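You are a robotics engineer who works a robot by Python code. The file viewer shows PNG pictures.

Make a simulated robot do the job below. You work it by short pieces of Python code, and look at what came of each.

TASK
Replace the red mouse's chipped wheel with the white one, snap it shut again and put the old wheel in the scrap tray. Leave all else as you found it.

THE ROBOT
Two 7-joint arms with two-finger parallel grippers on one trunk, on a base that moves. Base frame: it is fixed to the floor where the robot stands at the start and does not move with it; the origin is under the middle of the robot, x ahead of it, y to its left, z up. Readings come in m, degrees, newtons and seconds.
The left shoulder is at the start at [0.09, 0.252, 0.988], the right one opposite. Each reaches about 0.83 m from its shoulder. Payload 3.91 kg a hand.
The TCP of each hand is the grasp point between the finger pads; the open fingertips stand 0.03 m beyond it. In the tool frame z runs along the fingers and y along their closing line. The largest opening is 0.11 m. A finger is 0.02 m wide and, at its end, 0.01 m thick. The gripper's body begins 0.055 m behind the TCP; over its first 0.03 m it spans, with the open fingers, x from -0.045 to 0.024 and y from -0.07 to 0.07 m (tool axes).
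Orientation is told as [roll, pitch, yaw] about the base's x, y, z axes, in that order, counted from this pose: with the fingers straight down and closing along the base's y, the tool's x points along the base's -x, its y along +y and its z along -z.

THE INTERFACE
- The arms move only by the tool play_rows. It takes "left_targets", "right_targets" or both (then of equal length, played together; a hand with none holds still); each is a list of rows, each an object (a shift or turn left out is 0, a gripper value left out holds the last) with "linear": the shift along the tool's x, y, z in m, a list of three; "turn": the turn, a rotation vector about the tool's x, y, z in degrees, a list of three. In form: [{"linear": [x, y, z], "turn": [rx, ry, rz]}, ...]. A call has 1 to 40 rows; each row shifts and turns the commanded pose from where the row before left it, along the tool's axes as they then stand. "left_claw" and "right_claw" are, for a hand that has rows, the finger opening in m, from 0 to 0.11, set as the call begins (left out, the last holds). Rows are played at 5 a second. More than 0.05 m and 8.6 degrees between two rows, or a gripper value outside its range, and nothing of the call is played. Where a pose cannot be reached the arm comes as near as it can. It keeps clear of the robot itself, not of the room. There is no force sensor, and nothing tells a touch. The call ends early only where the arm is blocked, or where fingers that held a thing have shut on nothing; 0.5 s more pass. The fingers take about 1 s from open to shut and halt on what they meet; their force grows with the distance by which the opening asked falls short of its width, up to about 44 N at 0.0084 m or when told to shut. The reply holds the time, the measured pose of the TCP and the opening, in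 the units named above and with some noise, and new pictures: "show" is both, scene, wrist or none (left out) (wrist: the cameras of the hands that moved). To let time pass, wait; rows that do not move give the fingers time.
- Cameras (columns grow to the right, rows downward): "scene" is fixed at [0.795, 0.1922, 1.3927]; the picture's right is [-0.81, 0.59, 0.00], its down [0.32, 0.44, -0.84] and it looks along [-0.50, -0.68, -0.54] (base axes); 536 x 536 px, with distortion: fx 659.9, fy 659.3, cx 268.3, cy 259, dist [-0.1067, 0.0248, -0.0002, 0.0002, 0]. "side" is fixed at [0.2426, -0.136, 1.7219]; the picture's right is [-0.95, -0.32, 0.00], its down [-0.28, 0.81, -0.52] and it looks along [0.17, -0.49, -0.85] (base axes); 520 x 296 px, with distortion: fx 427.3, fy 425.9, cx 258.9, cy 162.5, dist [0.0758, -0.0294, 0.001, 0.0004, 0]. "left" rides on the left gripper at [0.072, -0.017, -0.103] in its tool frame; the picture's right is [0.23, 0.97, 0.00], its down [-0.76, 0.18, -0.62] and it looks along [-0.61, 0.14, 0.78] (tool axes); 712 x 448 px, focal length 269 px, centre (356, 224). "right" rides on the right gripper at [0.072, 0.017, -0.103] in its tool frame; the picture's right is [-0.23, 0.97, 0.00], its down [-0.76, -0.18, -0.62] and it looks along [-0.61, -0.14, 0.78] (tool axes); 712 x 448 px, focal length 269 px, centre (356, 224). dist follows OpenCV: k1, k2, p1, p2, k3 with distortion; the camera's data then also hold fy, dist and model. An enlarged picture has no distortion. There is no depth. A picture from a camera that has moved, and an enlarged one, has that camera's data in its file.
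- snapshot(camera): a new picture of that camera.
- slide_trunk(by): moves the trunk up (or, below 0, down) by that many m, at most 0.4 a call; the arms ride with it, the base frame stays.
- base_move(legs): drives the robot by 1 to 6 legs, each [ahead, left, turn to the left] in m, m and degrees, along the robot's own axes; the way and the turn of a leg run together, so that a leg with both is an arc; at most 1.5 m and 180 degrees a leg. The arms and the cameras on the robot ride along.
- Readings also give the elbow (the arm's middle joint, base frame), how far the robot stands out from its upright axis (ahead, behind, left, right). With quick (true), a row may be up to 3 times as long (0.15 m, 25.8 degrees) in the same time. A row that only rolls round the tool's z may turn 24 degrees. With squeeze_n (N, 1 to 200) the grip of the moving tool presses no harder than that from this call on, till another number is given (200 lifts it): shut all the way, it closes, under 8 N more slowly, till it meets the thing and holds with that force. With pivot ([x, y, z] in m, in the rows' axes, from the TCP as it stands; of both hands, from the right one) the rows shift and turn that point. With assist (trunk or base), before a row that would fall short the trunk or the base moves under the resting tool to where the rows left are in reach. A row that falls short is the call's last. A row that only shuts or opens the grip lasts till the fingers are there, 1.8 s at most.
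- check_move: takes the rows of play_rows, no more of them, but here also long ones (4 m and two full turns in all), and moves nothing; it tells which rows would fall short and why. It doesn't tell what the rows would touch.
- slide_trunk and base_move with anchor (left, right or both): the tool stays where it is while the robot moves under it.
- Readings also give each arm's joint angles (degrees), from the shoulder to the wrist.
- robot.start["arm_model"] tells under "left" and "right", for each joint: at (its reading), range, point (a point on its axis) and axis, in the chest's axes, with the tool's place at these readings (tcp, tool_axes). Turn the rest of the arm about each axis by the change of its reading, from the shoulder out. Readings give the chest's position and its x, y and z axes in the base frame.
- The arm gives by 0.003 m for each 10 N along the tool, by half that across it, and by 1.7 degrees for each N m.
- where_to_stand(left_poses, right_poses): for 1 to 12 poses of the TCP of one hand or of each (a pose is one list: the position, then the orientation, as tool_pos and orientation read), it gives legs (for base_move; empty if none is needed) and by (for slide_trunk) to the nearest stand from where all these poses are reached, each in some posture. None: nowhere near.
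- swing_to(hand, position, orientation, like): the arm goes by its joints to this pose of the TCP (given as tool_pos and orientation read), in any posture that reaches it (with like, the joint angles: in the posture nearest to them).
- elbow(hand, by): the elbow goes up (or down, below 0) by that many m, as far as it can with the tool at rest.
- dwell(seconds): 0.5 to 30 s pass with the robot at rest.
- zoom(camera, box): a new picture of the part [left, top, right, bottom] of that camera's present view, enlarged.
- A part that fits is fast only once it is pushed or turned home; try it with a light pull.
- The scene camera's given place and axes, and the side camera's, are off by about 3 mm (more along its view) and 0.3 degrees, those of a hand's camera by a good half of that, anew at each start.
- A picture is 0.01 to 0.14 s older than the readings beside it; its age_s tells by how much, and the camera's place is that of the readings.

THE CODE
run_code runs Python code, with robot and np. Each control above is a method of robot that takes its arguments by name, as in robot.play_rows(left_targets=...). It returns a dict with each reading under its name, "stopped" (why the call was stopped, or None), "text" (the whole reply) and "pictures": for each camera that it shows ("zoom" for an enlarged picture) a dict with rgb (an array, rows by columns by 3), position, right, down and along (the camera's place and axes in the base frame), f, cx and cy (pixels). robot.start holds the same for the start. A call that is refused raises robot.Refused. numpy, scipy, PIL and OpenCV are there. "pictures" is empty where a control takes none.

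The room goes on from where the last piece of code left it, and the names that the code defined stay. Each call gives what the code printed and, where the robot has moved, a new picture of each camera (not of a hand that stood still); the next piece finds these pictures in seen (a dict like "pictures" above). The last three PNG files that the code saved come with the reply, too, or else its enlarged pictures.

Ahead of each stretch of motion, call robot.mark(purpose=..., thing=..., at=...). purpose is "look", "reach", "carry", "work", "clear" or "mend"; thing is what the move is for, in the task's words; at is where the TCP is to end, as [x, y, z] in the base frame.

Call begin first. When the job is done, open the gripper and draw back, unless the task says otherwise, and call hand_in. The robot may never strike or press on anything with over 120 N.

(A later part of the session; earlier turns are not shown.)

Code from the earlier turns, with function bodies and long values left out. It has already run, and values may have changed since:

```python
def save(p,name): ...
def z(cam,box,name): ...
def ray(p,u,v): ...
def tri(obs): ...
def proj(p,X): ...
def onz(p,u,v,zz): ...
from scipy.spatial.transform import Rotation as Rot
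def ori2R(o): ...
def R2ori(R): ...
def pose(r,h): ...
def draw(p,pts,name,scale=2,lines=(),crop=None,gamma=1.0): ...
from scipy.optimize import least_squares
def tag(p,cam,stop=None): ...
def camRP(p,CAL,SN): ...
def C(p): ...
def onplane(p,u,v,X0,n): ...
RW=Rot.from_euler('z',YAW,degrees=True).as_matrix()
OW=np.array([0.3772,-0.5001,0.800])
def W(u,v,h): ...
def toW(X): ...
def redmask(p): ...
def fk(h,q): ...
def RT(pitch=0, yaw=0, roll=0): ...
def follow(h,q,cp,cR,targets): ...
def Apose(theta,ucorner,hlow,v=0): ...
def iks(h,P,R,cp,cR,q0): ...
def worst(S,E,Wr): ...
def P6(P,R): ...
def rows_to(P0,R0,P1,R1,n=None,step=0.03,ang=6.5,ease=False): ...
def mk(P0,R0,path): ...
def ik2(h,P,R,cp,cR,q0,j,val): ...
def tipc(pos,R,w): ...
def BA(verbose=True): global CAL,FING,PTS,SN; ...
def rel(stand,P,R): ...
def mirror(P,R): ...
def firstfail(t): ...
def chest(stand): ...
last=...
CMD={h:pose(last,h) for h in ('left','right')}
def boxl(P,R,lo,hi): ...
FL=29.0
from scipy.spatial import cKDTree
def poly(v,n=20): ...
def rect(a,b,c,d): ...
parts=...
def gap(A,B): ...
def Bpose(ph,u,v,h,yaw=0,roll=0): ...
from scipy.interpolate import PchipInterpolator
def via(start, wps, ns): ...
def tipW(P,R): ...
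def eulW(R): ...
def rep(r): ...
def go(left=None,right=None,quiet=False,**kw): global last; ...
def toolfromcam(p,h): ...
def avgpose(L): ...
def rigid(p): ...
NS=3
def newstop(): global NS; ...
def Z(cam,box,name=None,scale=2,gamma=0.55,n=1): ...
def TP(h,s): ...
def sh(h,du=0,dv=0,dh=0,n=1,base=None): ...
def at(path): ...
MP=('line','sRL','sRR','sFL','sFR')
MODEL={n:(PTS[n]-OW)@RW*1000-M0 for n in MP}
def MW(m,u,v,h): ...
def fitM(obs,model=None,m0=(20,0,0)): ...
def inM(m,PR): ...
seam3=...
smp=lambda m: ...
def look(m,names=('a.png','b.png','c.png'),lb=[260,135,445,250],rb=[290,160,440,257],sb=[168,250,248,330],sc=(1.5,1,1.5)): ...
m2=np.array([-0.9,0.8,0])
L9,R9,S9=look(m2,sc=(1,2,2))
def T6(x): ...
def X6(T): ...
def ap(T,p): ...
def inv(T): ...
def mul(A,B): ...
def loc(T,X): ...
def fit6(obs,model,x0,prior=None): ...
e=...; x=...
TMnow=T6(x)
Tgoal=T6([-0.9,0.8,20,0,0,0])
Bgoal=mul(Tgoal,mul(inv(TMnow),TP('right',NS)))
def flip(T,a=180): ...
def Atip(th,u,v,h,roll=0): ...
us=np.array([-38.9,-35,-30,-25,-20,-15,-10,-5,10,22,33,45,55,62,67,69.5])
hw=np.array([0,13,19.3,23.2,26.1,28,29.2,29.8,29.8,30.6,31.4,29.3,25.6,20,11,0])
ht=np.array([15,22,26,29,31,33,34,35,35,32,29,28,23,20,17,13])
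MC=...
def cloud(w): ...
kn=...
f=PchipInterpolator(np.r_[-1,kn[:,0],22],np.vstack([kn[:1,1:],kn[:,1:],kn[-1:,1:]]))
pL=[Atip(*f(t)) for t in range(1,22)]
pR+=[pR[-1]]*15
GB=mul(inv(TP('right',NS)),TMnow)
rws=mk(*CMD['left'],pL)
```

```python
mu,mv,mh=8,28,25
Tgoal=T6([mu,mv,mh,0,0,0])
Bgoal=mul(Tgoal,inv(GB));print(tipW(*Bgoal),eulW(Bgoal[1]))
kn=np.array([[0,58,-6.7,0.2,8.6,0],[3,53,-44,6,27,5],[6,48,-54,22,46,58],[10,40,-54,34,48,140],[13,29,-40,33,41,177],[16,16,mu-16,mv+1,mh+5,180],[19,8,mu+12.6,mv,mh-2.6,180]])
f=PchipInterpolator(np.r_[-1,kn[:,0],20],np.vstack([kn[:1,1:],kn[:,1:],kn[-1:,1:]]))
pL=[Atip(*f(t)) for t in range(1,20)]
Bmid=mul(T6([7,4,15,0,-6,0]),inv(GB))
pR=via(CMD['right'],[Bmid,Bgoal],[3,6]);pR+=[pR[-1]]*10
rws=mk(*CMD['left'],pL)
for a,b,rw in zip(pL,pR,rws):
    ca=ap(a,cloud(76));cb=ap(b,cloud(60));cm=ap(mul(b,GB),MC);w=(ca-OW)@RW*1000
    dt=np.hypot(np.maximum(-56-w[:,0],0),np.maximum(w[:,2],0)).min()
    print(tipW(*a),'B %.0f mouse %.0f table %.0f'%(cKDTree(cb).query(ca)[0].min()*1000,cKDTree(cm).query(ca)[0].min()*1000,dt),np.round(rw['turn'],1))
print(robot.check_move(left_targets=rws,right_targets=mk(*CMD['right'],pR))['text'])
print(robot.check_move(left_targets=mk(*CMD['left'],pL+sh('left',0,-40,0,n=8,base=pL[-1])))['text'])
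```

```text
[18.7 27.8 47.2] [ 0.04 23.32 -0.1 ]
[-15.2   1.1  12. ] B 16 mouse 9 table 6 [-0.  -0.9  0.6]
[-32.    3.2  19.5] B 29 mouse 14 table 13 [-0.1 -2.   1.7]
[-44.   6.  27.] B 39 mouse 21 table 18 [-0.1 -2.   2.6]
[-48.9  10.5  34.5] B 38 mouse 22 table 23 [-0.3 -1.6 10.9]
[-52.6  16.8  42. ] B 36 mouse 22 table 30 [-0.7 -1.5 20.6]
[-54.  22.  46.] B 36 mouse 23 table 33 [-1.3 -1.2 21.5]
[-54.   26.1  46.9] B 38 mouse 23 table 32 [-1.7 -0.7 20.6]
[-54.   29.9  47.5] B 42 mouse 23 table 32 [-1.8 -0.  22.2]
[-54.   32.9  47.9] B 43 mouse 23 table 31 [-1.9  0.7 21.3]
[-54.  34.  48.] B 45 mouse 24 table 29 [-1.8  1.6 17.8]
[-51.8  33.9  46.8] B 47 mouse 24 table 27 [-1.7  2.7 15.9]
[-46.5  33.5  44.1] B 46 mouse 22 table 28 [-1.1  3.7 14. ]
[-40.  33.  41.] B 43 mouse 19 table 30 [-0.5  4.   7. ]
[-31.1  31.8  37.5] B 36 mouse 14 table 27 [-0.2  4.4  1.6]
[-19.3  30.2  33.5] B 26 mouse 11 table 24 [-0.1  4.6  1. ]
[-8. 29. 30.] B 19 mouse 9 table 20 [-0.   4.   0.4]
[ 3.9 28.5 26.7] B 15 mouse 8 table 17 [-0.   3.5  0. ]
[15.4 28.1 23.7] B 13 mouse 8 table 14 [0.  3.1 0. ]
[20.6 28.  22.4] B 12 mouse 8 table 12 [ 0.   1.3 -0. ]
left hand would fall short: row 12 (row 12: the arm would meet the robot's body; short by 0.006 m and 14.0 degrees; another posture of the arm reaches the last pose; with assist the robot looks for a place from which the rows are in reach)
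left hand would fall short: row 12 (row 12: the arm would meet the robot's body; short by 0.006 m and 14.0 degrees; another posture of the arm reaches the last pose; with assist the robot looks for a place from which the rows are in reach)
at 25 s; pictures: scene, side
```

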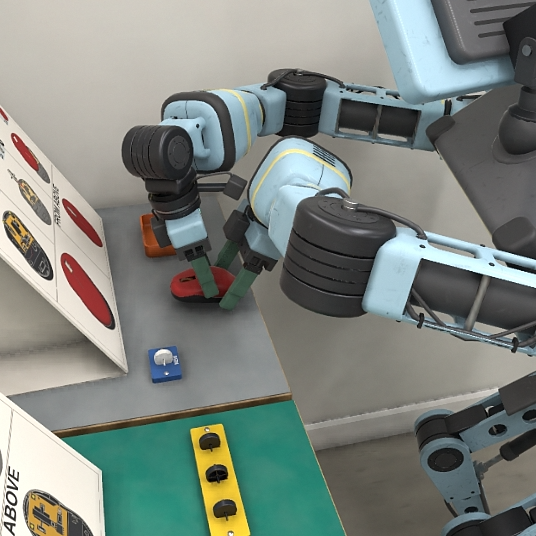

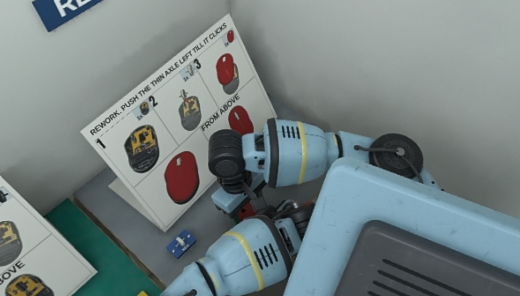

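```python
kn=np.array([[0,58,-6.7,0.2,8.6,0],[3,54,-40,6,26,5],[6,50,-46,22,42,58],[10,44,-46,37,44,140],[13,32,-33,35,39,177],[16,17,mu-13,mv+1.5,mh+5,180],[19,8,mu+12.6,mv,mh-2.6,180]])
f=PchipInterpolator(np.r_[-1,kn[:,0],20],np.vstack([kn[:1,1:],kn[:,1:],kn[-1:,1:]]))
pL=[Atip(*f(t)) for t in range(1,20)]
rws=mk(*CMD['left'],pL);mins=[]
for a,b,rw in zip(pL,pR,rws):
    ca=ap(a,cloud(76));cb=ap(b,cloud(60));cm=ap(mul(b,GB),MC);w=(ca-OW)@RW*1000
    dt=np.hypot(np.maximum(-56-w[:,0],0),np.maximum(w[:,2],0)).min()
    mins.append([cKDTree(cb).query(ca)[0].min()*1000,cKDTree(cm).query(ca)[0].min()*1000,dt])
print(np.round(mins).T)
if np.min(mins)>5:
    robot.mark(purpose='mend',thing="red mouse's base",at=at(pL))
    go(pL,pR)
    print(last['left_joint angles'],last['right_joint angles'])
```

```text
[[16. 27. 35. 32. 27. 25. 27. 32. 33. 34. 37. 38. 36. 30. 22. 16. 14. 13.
  12.]
 [ 8. 13. 18. 17. 15. 15. 15. 14. 13. 14. 14. 13. 12. 10.  8.  7.  7.  8.
   8.]
 [ 6. 12. 17. 19. 23. 26. 26. 25. 25. 23. 22. 26. 28. 26. 23. 20. 17. 14.
  12.]]
Traceback (most recent call last):
  File "code52", line 13, in <module>
    go(pL,pR)
    ~~^^^^^^^
  File "code36", line 23, in go
    last=robot.play_rows(**a,**kw)
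Refused: row 4 steps farther than a row can; nothing moved
at 25 s; pictures: scene, side
```

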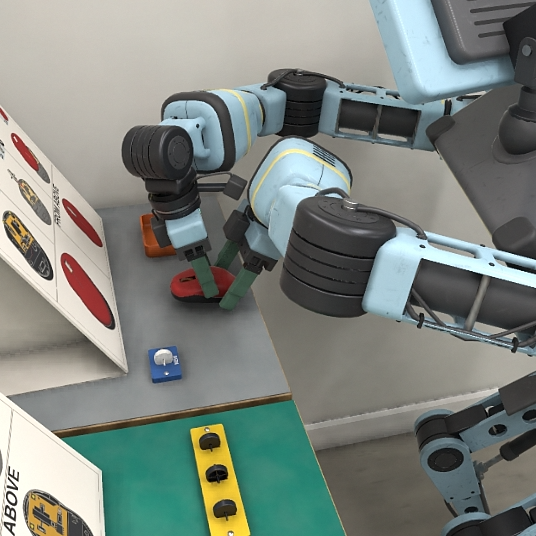

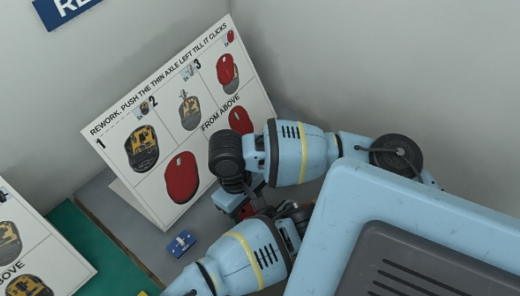

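```python
ts=[0.0]
while ts[-1]<19-1e-6:
    dt_=min(1.0,19-ts[-1]);a=Atip(*f(ts[-1]))
    while np.degrees(Rot.from_matrix(a[1].T@Atip(*f(ts[-1]+dt_))[1]).magnitude())>8.4: dt_*=0.97
    ts.append(ts[-1]+dt_)
pL=[Atip(*f(t)) for t in ts[1:]]
fineR=via(CMD['right'],[Bmid,Bgoal],[30,60]);pR=[fineR[min(89,int(round(t*10))-1)] for t in ts[1:]]
print(len(pL))
robot.mark(purpose='mend',thing="red mouse's base",at=at(pL))
go(pL,pR)
print(last['left_joint angles'],last['right_joint angles'])
def smp6(T): return [ap(T,(u,s*v,h)) for u,v,h in seam3 for s in (1,-1)]
def boxfor(cam,X,half):
    p=robot.snapshot(camera=cam)['pictures'][cam];u,v=proj(p,X);H,Wd=np.asarray(p['rgb']).shape[:2]
    if cam=='scene':
        x,y=(u-p['cx'])/p['f'],(v-p['cy'])/p['f'];r2=x*x+y*y;k=1-0.1067*r2+0.0248*r2*r2;u=p['cx']+p['f']*x*k-3;v=p['cy']+p['f']*y*k-5
    hv=half*H/Wd
    return [max(0,u-half),max(0,v-hv),min(Wd,u+half),min(H,v+hv)]
def look6(T,sc=(2,1,2)):
    X=ap(T,(10,0,15))
    L=Z('left',boxfor('left',X,100));R=Z('right',boxfor('right',ap(T,(25,0,28)),75));S=Z('scene',boxfor('scene',X,42))
    tl=tipc(*TP('left',NS),last['left_gripper_width']);tr=tipc(*TP('right',NS),last['right_gripper_width'])
    mp=[ap(T,MODEL[n]) for n in MP]
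    draw(C(L),tl+tr+smp6(T)+mp[:1],'a.png',sc[0],gamma=0.5)
    draw(C(R),tr+mp,'b.png',sc[1],gamma=0.55)
    draw(C(S),tl+tr+smp6(T)[::2]+mp,'c.png',sc[2],gamma=0.6)
    print('stop',NS,'L corners in mouse',[loc(T,x) for x in tl],'R',[loc(T,x) for x in tr])
    return L,R,S
newstop();TMnow=mul(TP('right',NS),GB);print(X6(TMnow))
L12,R12,S12=look6(TMnow)
```

```text
31
left tip [18.8 27.2 20.7] [  10.     80.7  -169.02] cmd [20.6 28.  22.4] [   0.   82. -180.] w 0.0742
right tip [18.4 28.  47.2] [-0.00e+00  2.32e+01 -2.00e-02] cmd [18.7 27.8 47.2] [ 0.04 23.32 -0.1 ] w 0.0597
t 31.8 stopped None R elbow [-156.6 -139.1  243.9] chest [0.0369, -0.1616, 0.9993]
[133.0, -11.9, -118.3, 100.0, 27.4, -112.0, -50.4] [136.2, 5.5, -97.3, 55.5, 116.4, -108.4, 40.3]
[ 7.41 28.15 24.83 -0.04 -0.16  0.14]
stop 12 L corners in mouse [array([  9.57,  37.99, -14.36]), array([12.73, 38.58,  4.94]), array([ 10.9 , -37.88, -12.27]), array([ 14.06, -37.3 ,   7.03])] R [array([ 19.52, -30.94,  18.1 ]), array([  1.56, -30.91,  25.85]), array([19.64, 30.47, 18.14]), array([ 1.68, 30.51, 25.89])]
at 32 s; pictures: scene, right, left, side, a.png, b.png, c.png
```

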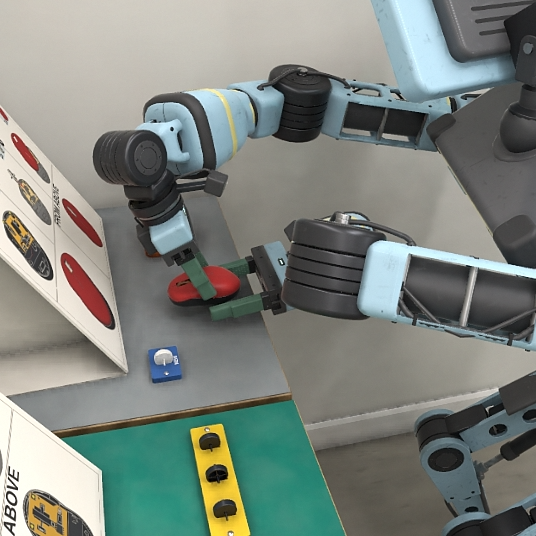

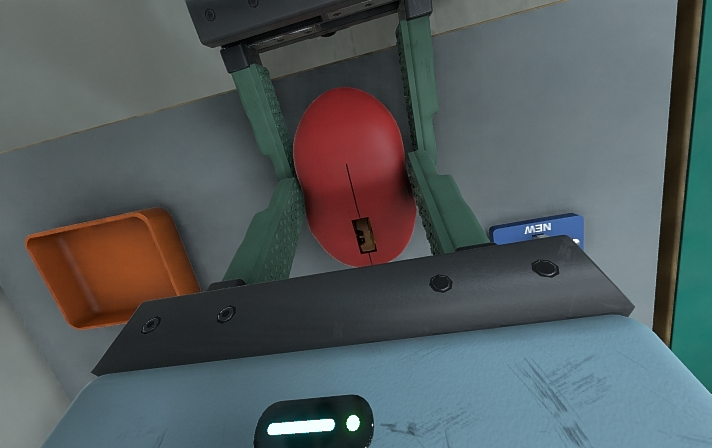

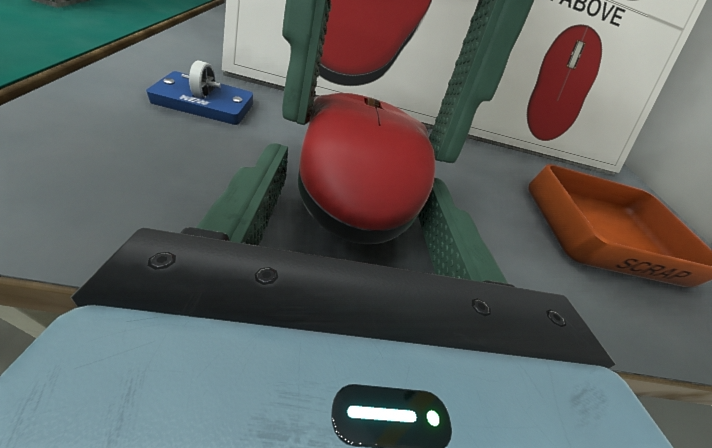

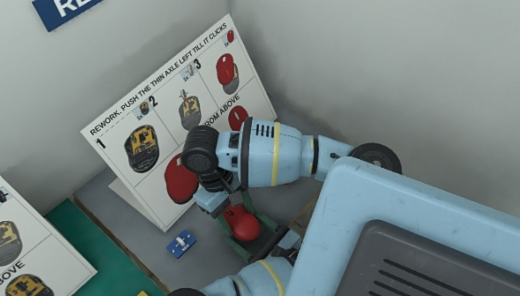

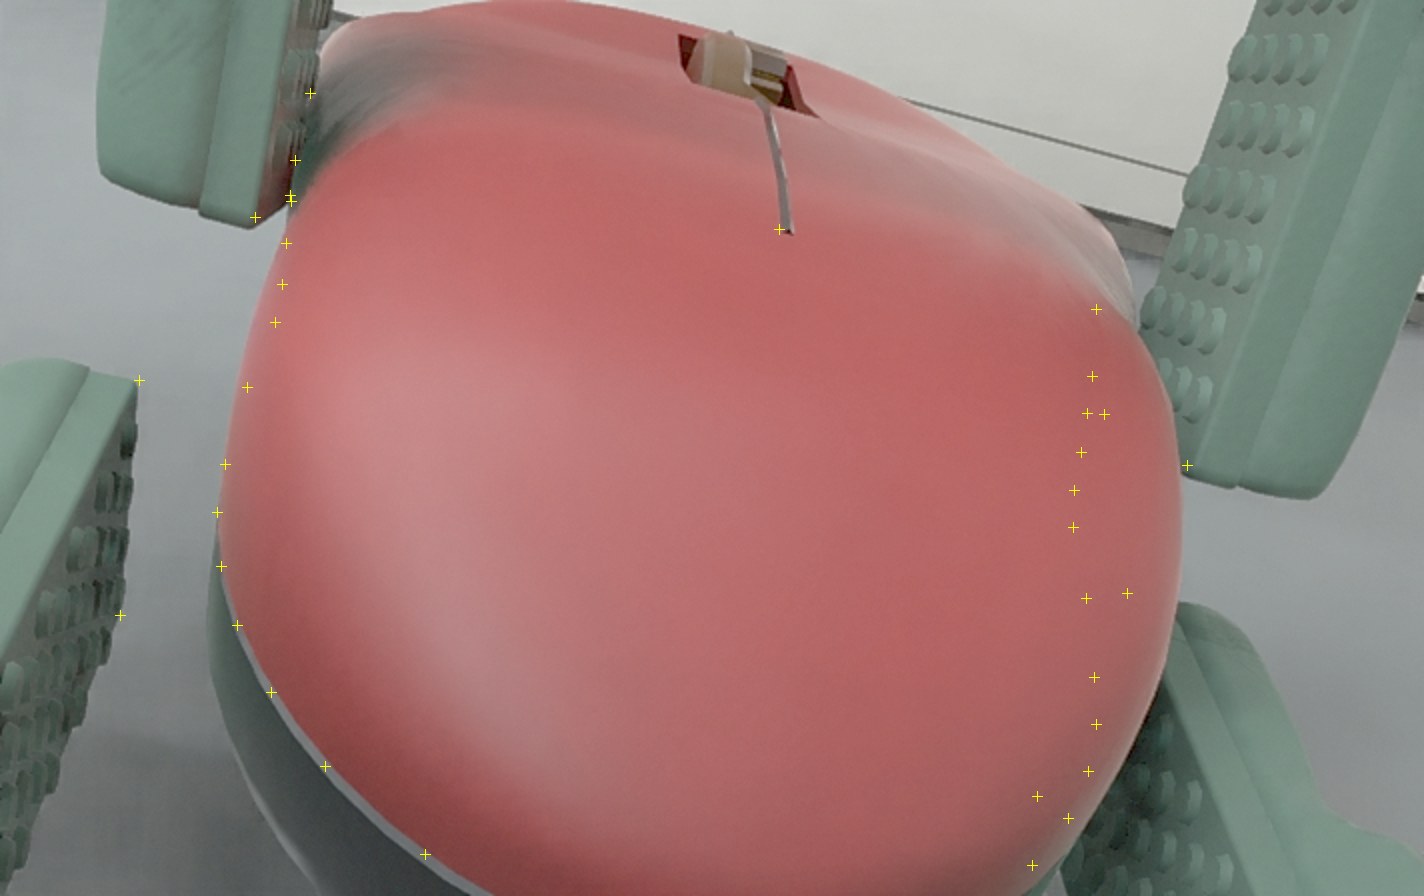

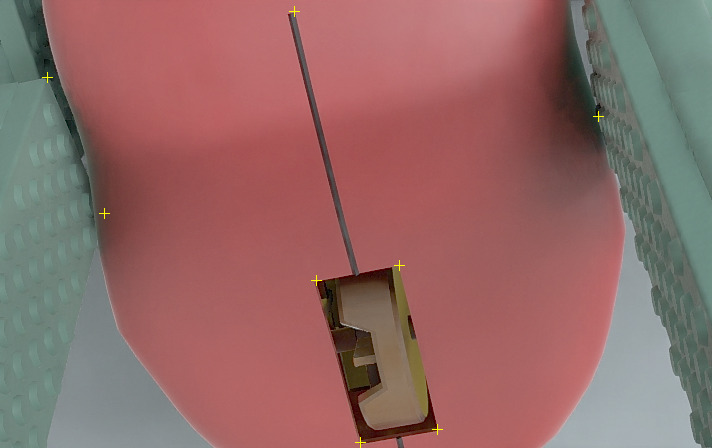

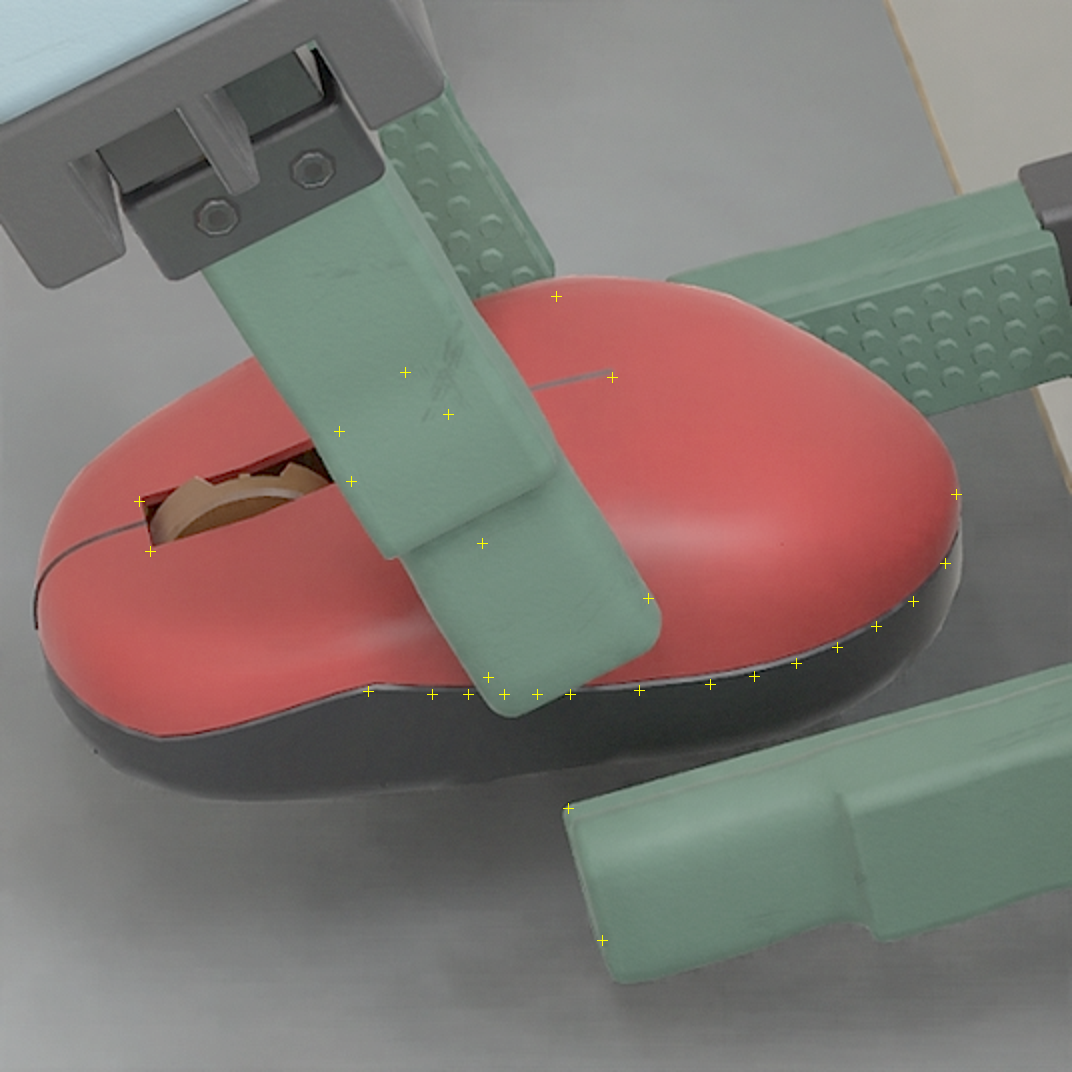

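```python
print(last['text'])
x,e=fit6([('line',S12,305.5,185),('sFL',S12,76.5,273),('sFR',S12,71,248.5),('line',R12,291,13),('sRL',R12,398.5,267),('sRR',R12,316,281),('sFL',R12,437.5,430),('sFR',R12,360,443),('line',L12,394,116.5)],MODEL,X6(TMnow));print(x.round(2),e)
TMnow=T6(x)
print([loc(TMnow,c) for c in tipc(*TP('left',NS),.0742)])
err=mul(inv(CMD['left']),TP('left',NS));print((err[0]*1000).round(1),Rot.from_matrix(err[1]).as_rotvec(degrees=True).round(2))
AinM=mul(inv(T6([0,0,0,0,0,0])),Atip(8,12.6,0,-1.4,180))
Agoal=mul(TMnow,AinM);print(tipW(*Agoal))
print(robot.check_move(left_targets=mk(*CMD['left'],[Agoal]))['text'])
Z('scene',[230,200,360,330],'a.png',1.5,0.6)
```

```text
t: 31.8
left_tool_pos: [0.3785, -0.4716, 0.8253]
left_orientation: [10.0, 80.7, 168.3]
left_gripper_width: 0.0742
left_joint angles: [133.0, -11.9, -118.3, 100.0, 27.4, -112.0, -50.4]
left_elbow: [0.4005, -0.2196, 1.0096]
right_tool_pos: [0.4155, -0.4858, 0.8739]
right_orientation: [0.0, 23.2, -22.7]
right_gripper_width: 0.0597
right_joint angles: [136.2, 5.5, -97.3, 55.5, 116.4, -108.4, 40.3]
right_elbow: [0.1791, -0.5681, 1.0439]
left joints allow a turn about the tool's z of: [0.0, -230.0]
right joints allow a turn about the tool's z of: [140.0, -210.0]
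trunk travel left (down, up): [-0.246, 0.268]
robot x, y, heading: [-0.0278, -0.1224, -34.2]
stands out: [0.704, 0.321, 0.317, 0.327]
chest position: [0.0369, -0.1616, 0.9993]
chest axes: [[0.6656, -0.4526, -0.5933], [0.5623, 0.8269, 0.0], [0.4906, -0.3337, 0.805]]
[ 7.52 28.4  25.01  1.09 -0.47  0.38] [ 0.7  2.2 -1.2  0.7 -1.2  1.  -0.6 -1.4 -0.8 -0.9 -1.5  0.1  0.3  0.5
  0.8  0.4 -0.3 -1.6]
[array([  9.54,  37.4 , -15.34]), array([12.8 , 38.36,  3.93]), array([ 10.56, -38.42, -11.75]), array([ 13.82, -37.46,   7.51])]
[-0.8 -0.1 -1.4] [ 0.88 -1.14 -1.78]
[20.1 28.5 23.7]
every row is in reach
at 32 s; pictures: scene, side, a.png
```

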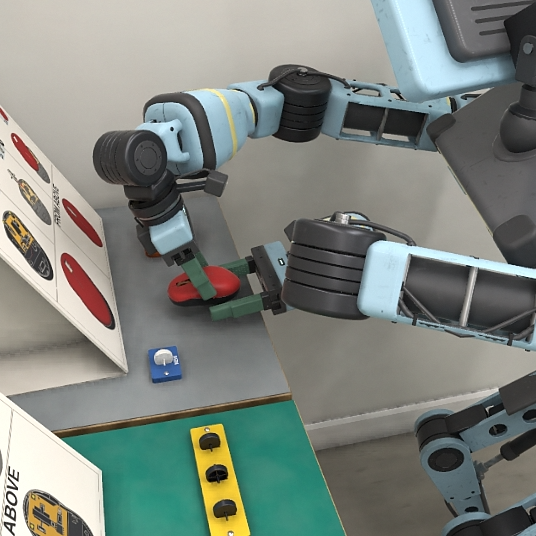

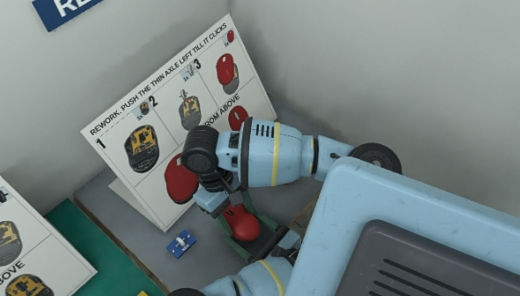

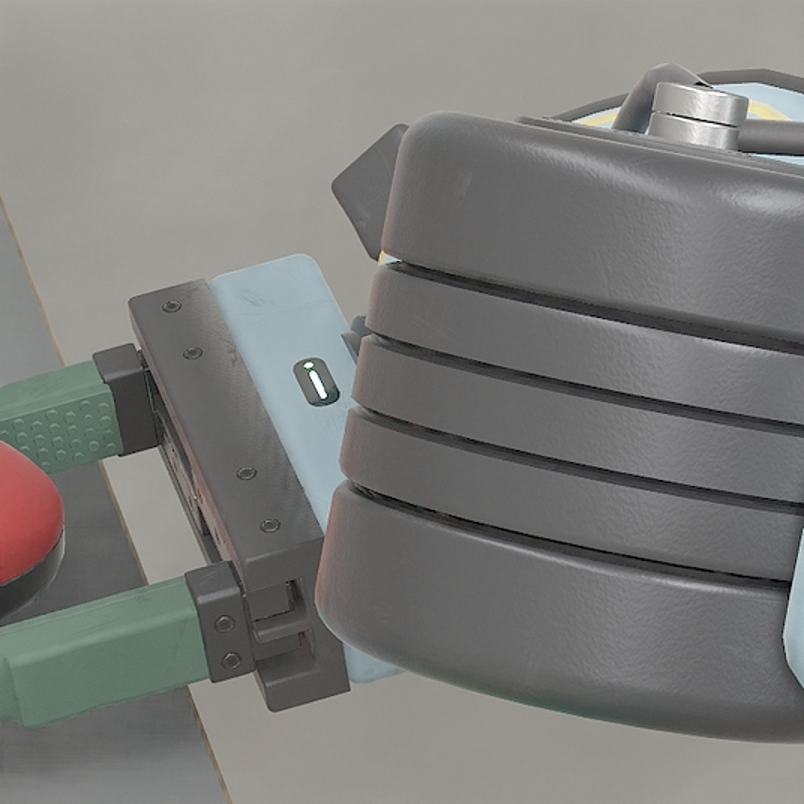

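```python
x[3]=0.3;TMnow=T6(x);GB=mul(inv(TP('right',NS)),TMnow)
Tgoal=T6([5,28,25,0,0,-12])
Bgoal=mul(Tgoal,inv(GB));Agoal=mul(Tgoal,AinM)
pL=via(CMD['left'],[Agoal],[5]);pR=via(CMD['right'],[Bgoal],[5])
robot.mark(purpose='reach',thing="red mouse's base",at=at(pL))
go(pL,pR,left_claw=0.068)
print(last['left_joint angles'],last['right_joint angles'],[l for l in last['text'].split('\n') if 'allow' in l])
newstop();TMnow=mul(TP('right',NS),GB);print(X6(TMnow))
err=mul(inv(CMD['left']),TP('left',NS));print((err[0]*1000).round(1),Rot.from_matrix(err[1]).as_rotvec(degrees=True).round(2))
L13,R13,S13=look6(TMnow)
```

```text
left tip [16.7 24.5 23.9] [  11.2    81.1  -179.92] cmd [17.3 25.4 23.6] [  0.  82. 168.] w 0.0678
right tip [14.7 24.9 47.4] [ -0.2   23.4  -12.12] cmd [15.4 25.4 47. ] [ -0.34  23.63 -12.49] w 0.0597
t 33.3 stopped None R elbow [-157.9 -158.   237.9] chest [0.037, -0.1616, 0.9993]
[136.2, -7.4, -121.5, 108.9, 20.3, -104.4, -49.7] [135.6, 8.9, -96.1, 58.7, 118.6, -105.7, 52.5] ["left joints allow a turn about the tool's z of: [10.0, -300.0]", "right joints allow a turn about the tool's z of: [140.0, -220.0]"]
[  4.24  27.84  25.01   0.15  -0.21 -11.72]
[ 0.3  1.1 -1.1] [ 0.77 -0.72 -1.87]
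stop 13 L corners in mouse [array([ 10.5 ,  33.92, -12.24]), array([13.53, 34.6 ,  7.07]), array([ 11.42, -35.55,  -9.95]), array([ 14.45, -34.87,   9.36])] R [array([ 19.37, -31.16,  18.  ]), array([  1.45, -31.01,  25.84]), array([19.75, 30.25, 17.67]), array([ 1.83, 30.4 , 25.52])]
at 33 s; pictures: scene, right, left, side, a.png, b.png, c.png
```

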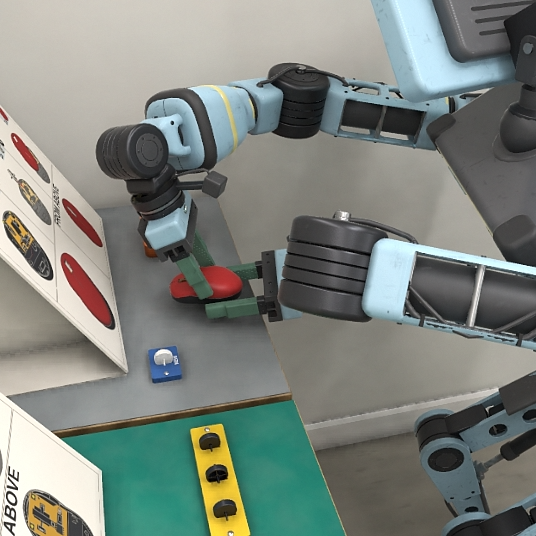

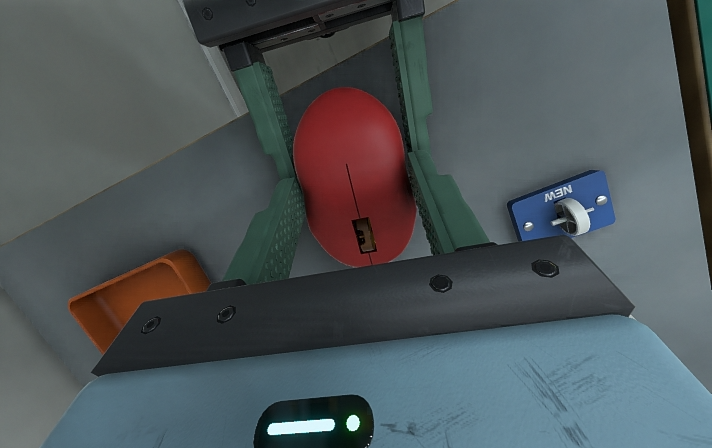

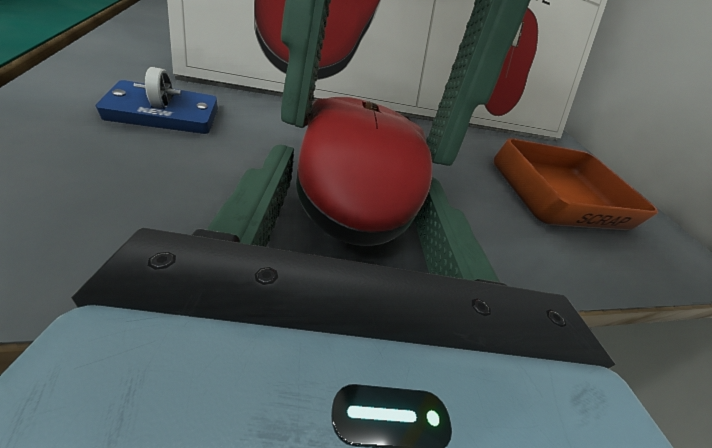

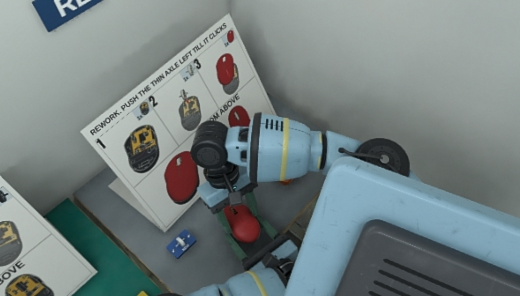

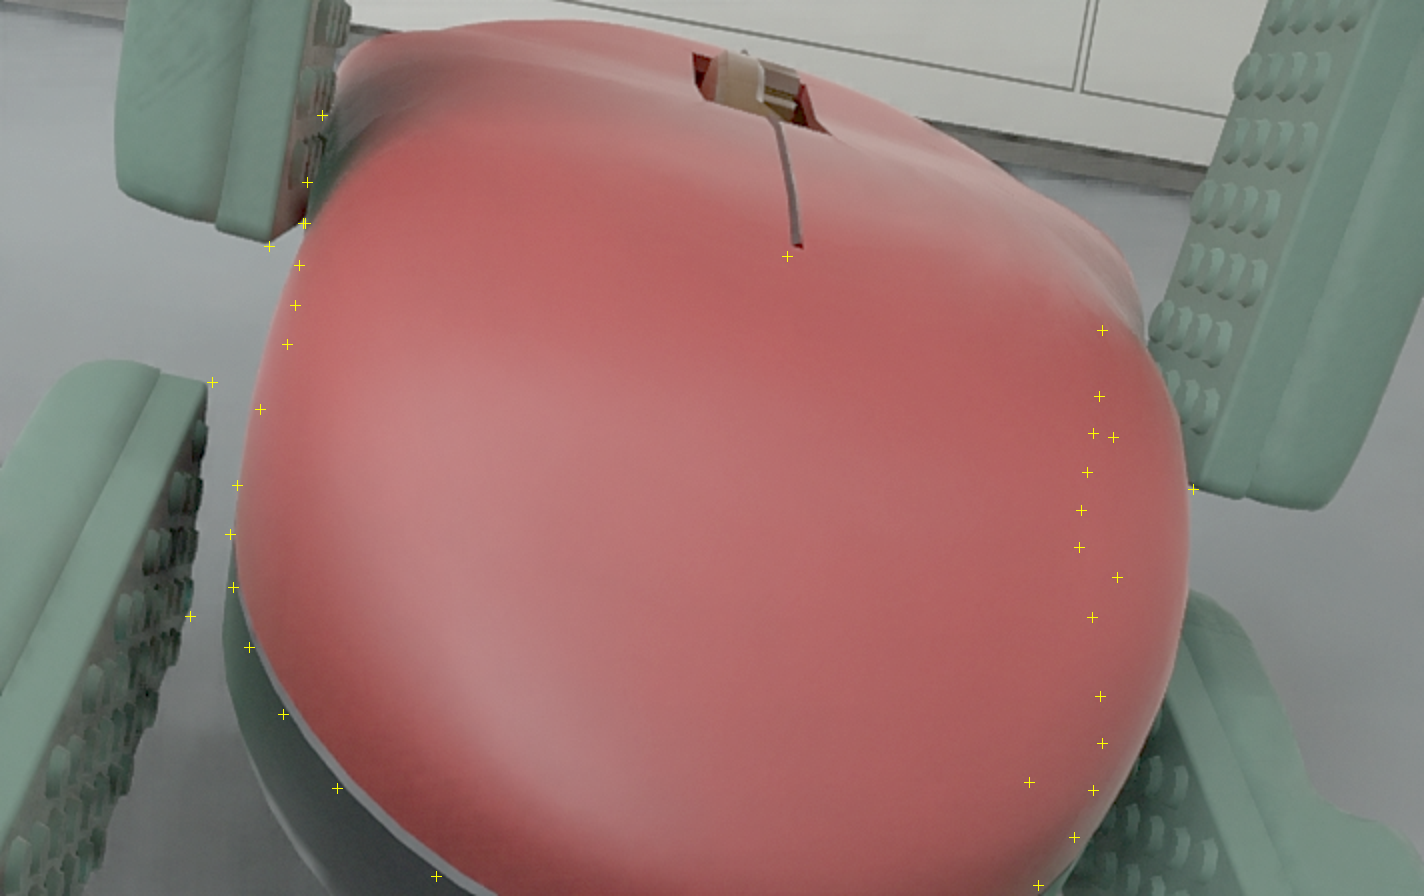

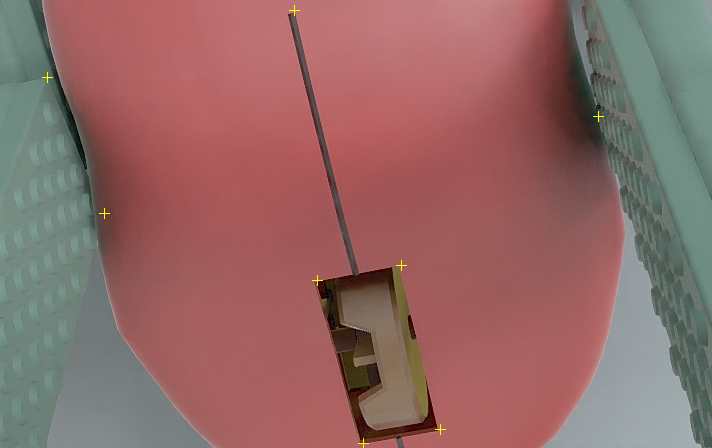

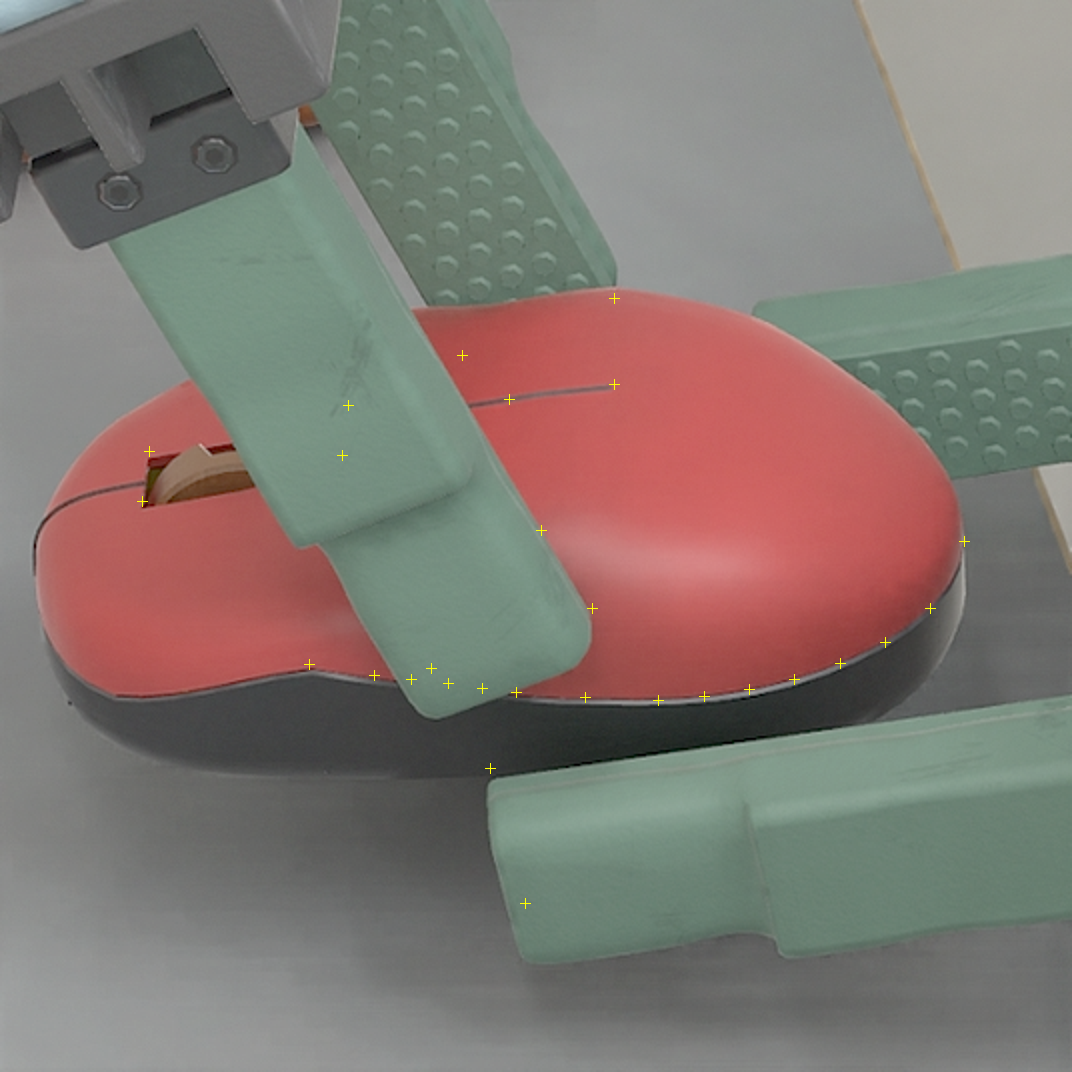

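```python
CMD['left']=TP('left',NS)
Agoal=mul(TMnow,mul(inv(T6([0]*6)),Atip(8,12.8,-0.3,-0.5,180)))
pL=via(CMD['left'],[Agoal],[2])
robot.mark(purpose='reach',thing="red mouse's base",at=at(pL))
go(pL,None,left_claw=0.064)
newstop();TMnow=mul(TP('right',NS),GB);print(X6(TMnow))
L14,R14,S14=look6(TMnow)
```

```text
left tip [15.  26.4 24.7] [ -0.8   82.2  167.68] cmd [16.7 25.  24.6] [ -1.14  82.21 167.15] w 0.0644
right tip [14.7 24.9 47.3] [ -0.2   23.4  -12.02] cmd [15.4 25.4 47. ] [ -0.34  23.63 -12.49] w 0.0597
t 33.9 stopped None R elbow [-157.9 -158.   237.9] chest [0.037, -0.1615, 0.9993]
[  4.2   27.84  24.96   0.14  -0.21 -11.64]
stop 14 L corners in mouse [array([ 10.08,  33.61, -10.54]), array([12.83, 33.63,  8.83]), array([ 10.21, -32.51, -10.47]), array([ 12.95, -32.48,   8.9 ])] R [array([ 19.37, -31.16,  18.  ]), array([  1.45, -31.01,  25.84]), array([19.75, 30.25, 17.67]), array([ 1.83, 30.4 , 25.52])]
at 34 s; pictures: scene, left, side, a.png, b.png, c.png
```

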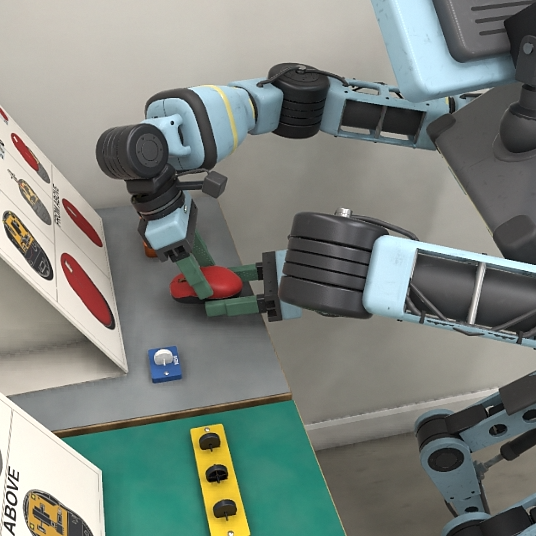

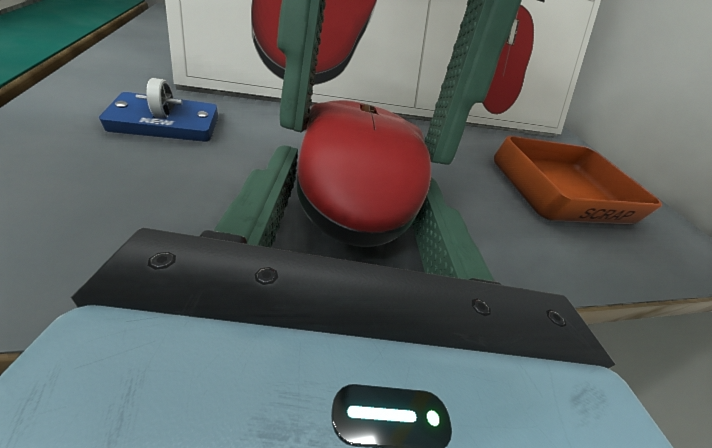

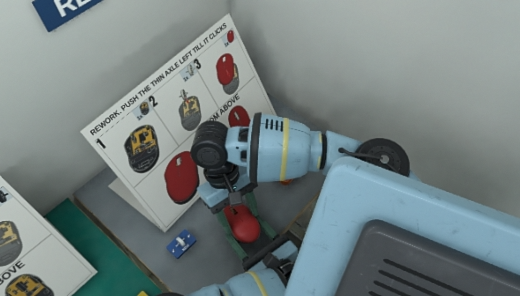

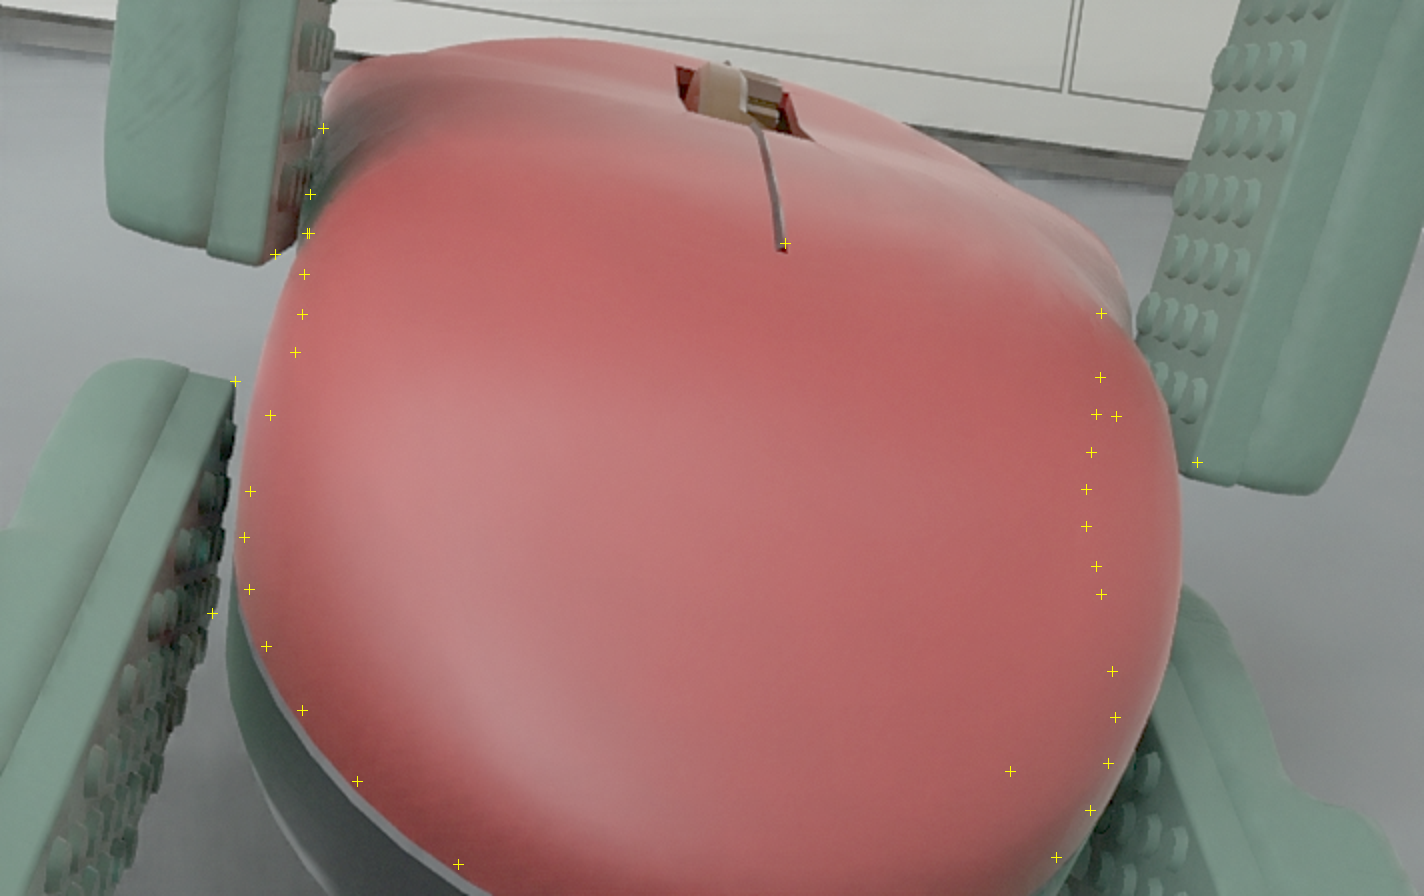

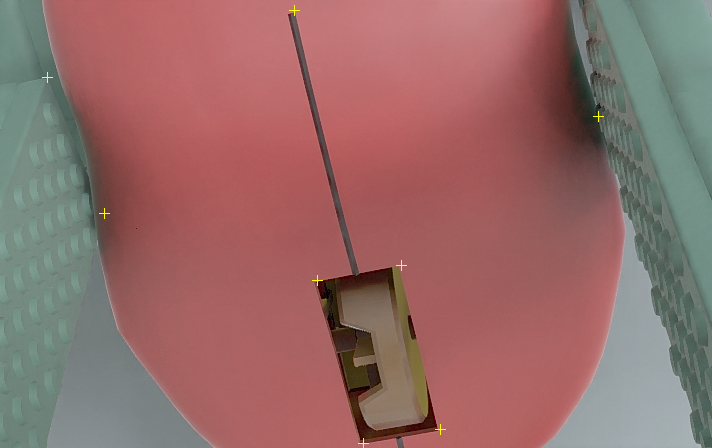

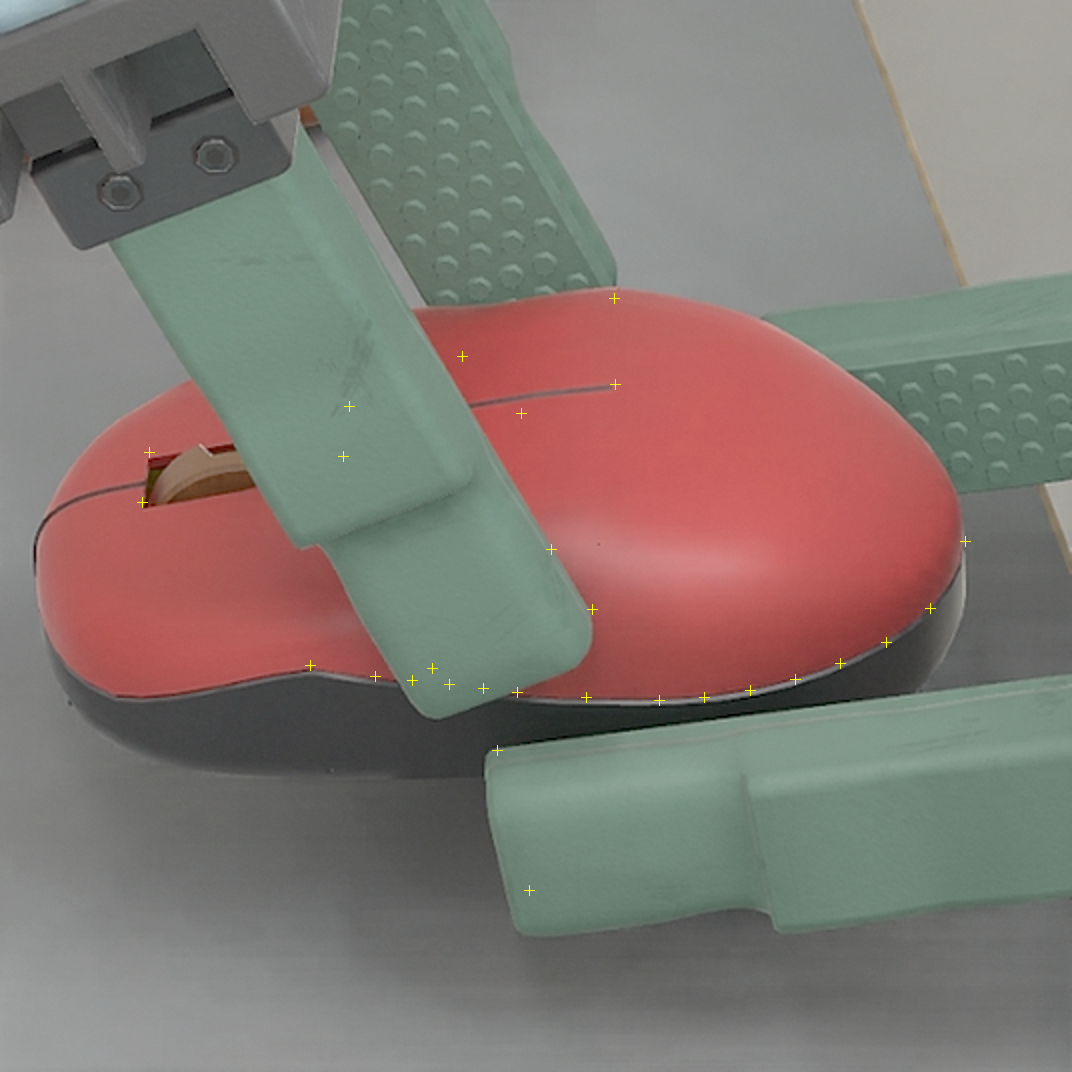

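```python
robot.mark(purpose='reach',thing="red mouse's base",at=at(sh('left')))
go(sh('left',n=2),None,left_claw=0.050)
newstop();TMnow=mul(TP('right',NS),GB);print(X6(TMnow))
L15,R15,S15=look6(TMnow,sc=(1,1,2))
```

```text
left tip [14.9 26.1 24.8] [ -0.8   82.2  167.38] cmd [16.7 25.  24.6] [ -1.14  82.21 167.15] w 0.0587
right tip [14.8 25.1 47.4] [ -0.1   23.4  -12.02] cmd [15.4 25.4 47. ] [ -0.34  23.63 -12.49] w 0.0597
t 34.6 stopped None R elbow [-157.9 -158.   237.9] chest [0.037, -0.1616, 0.9993]
[  4.23  28.01  25.     0.21  -0.2  -11.67]
stop 15 L corners in mouse [array([ 10.18,  30.35, -10.48]), array([12.92, 30.39,  8.89]), array([ 10.16, -30.06, -10.36]), array([ 12.9 , -30.02,   9.01])] R [array([ 19.37, -31.16,  18.  ]), array([  1.45, -31.01,  25.84]), array([19.75, 30.25, 17.67]), array([ 1.83, 30.4 , 25.52])]
at 35 s; pictures: scene, left, side, a.png, b.png, c.png
```

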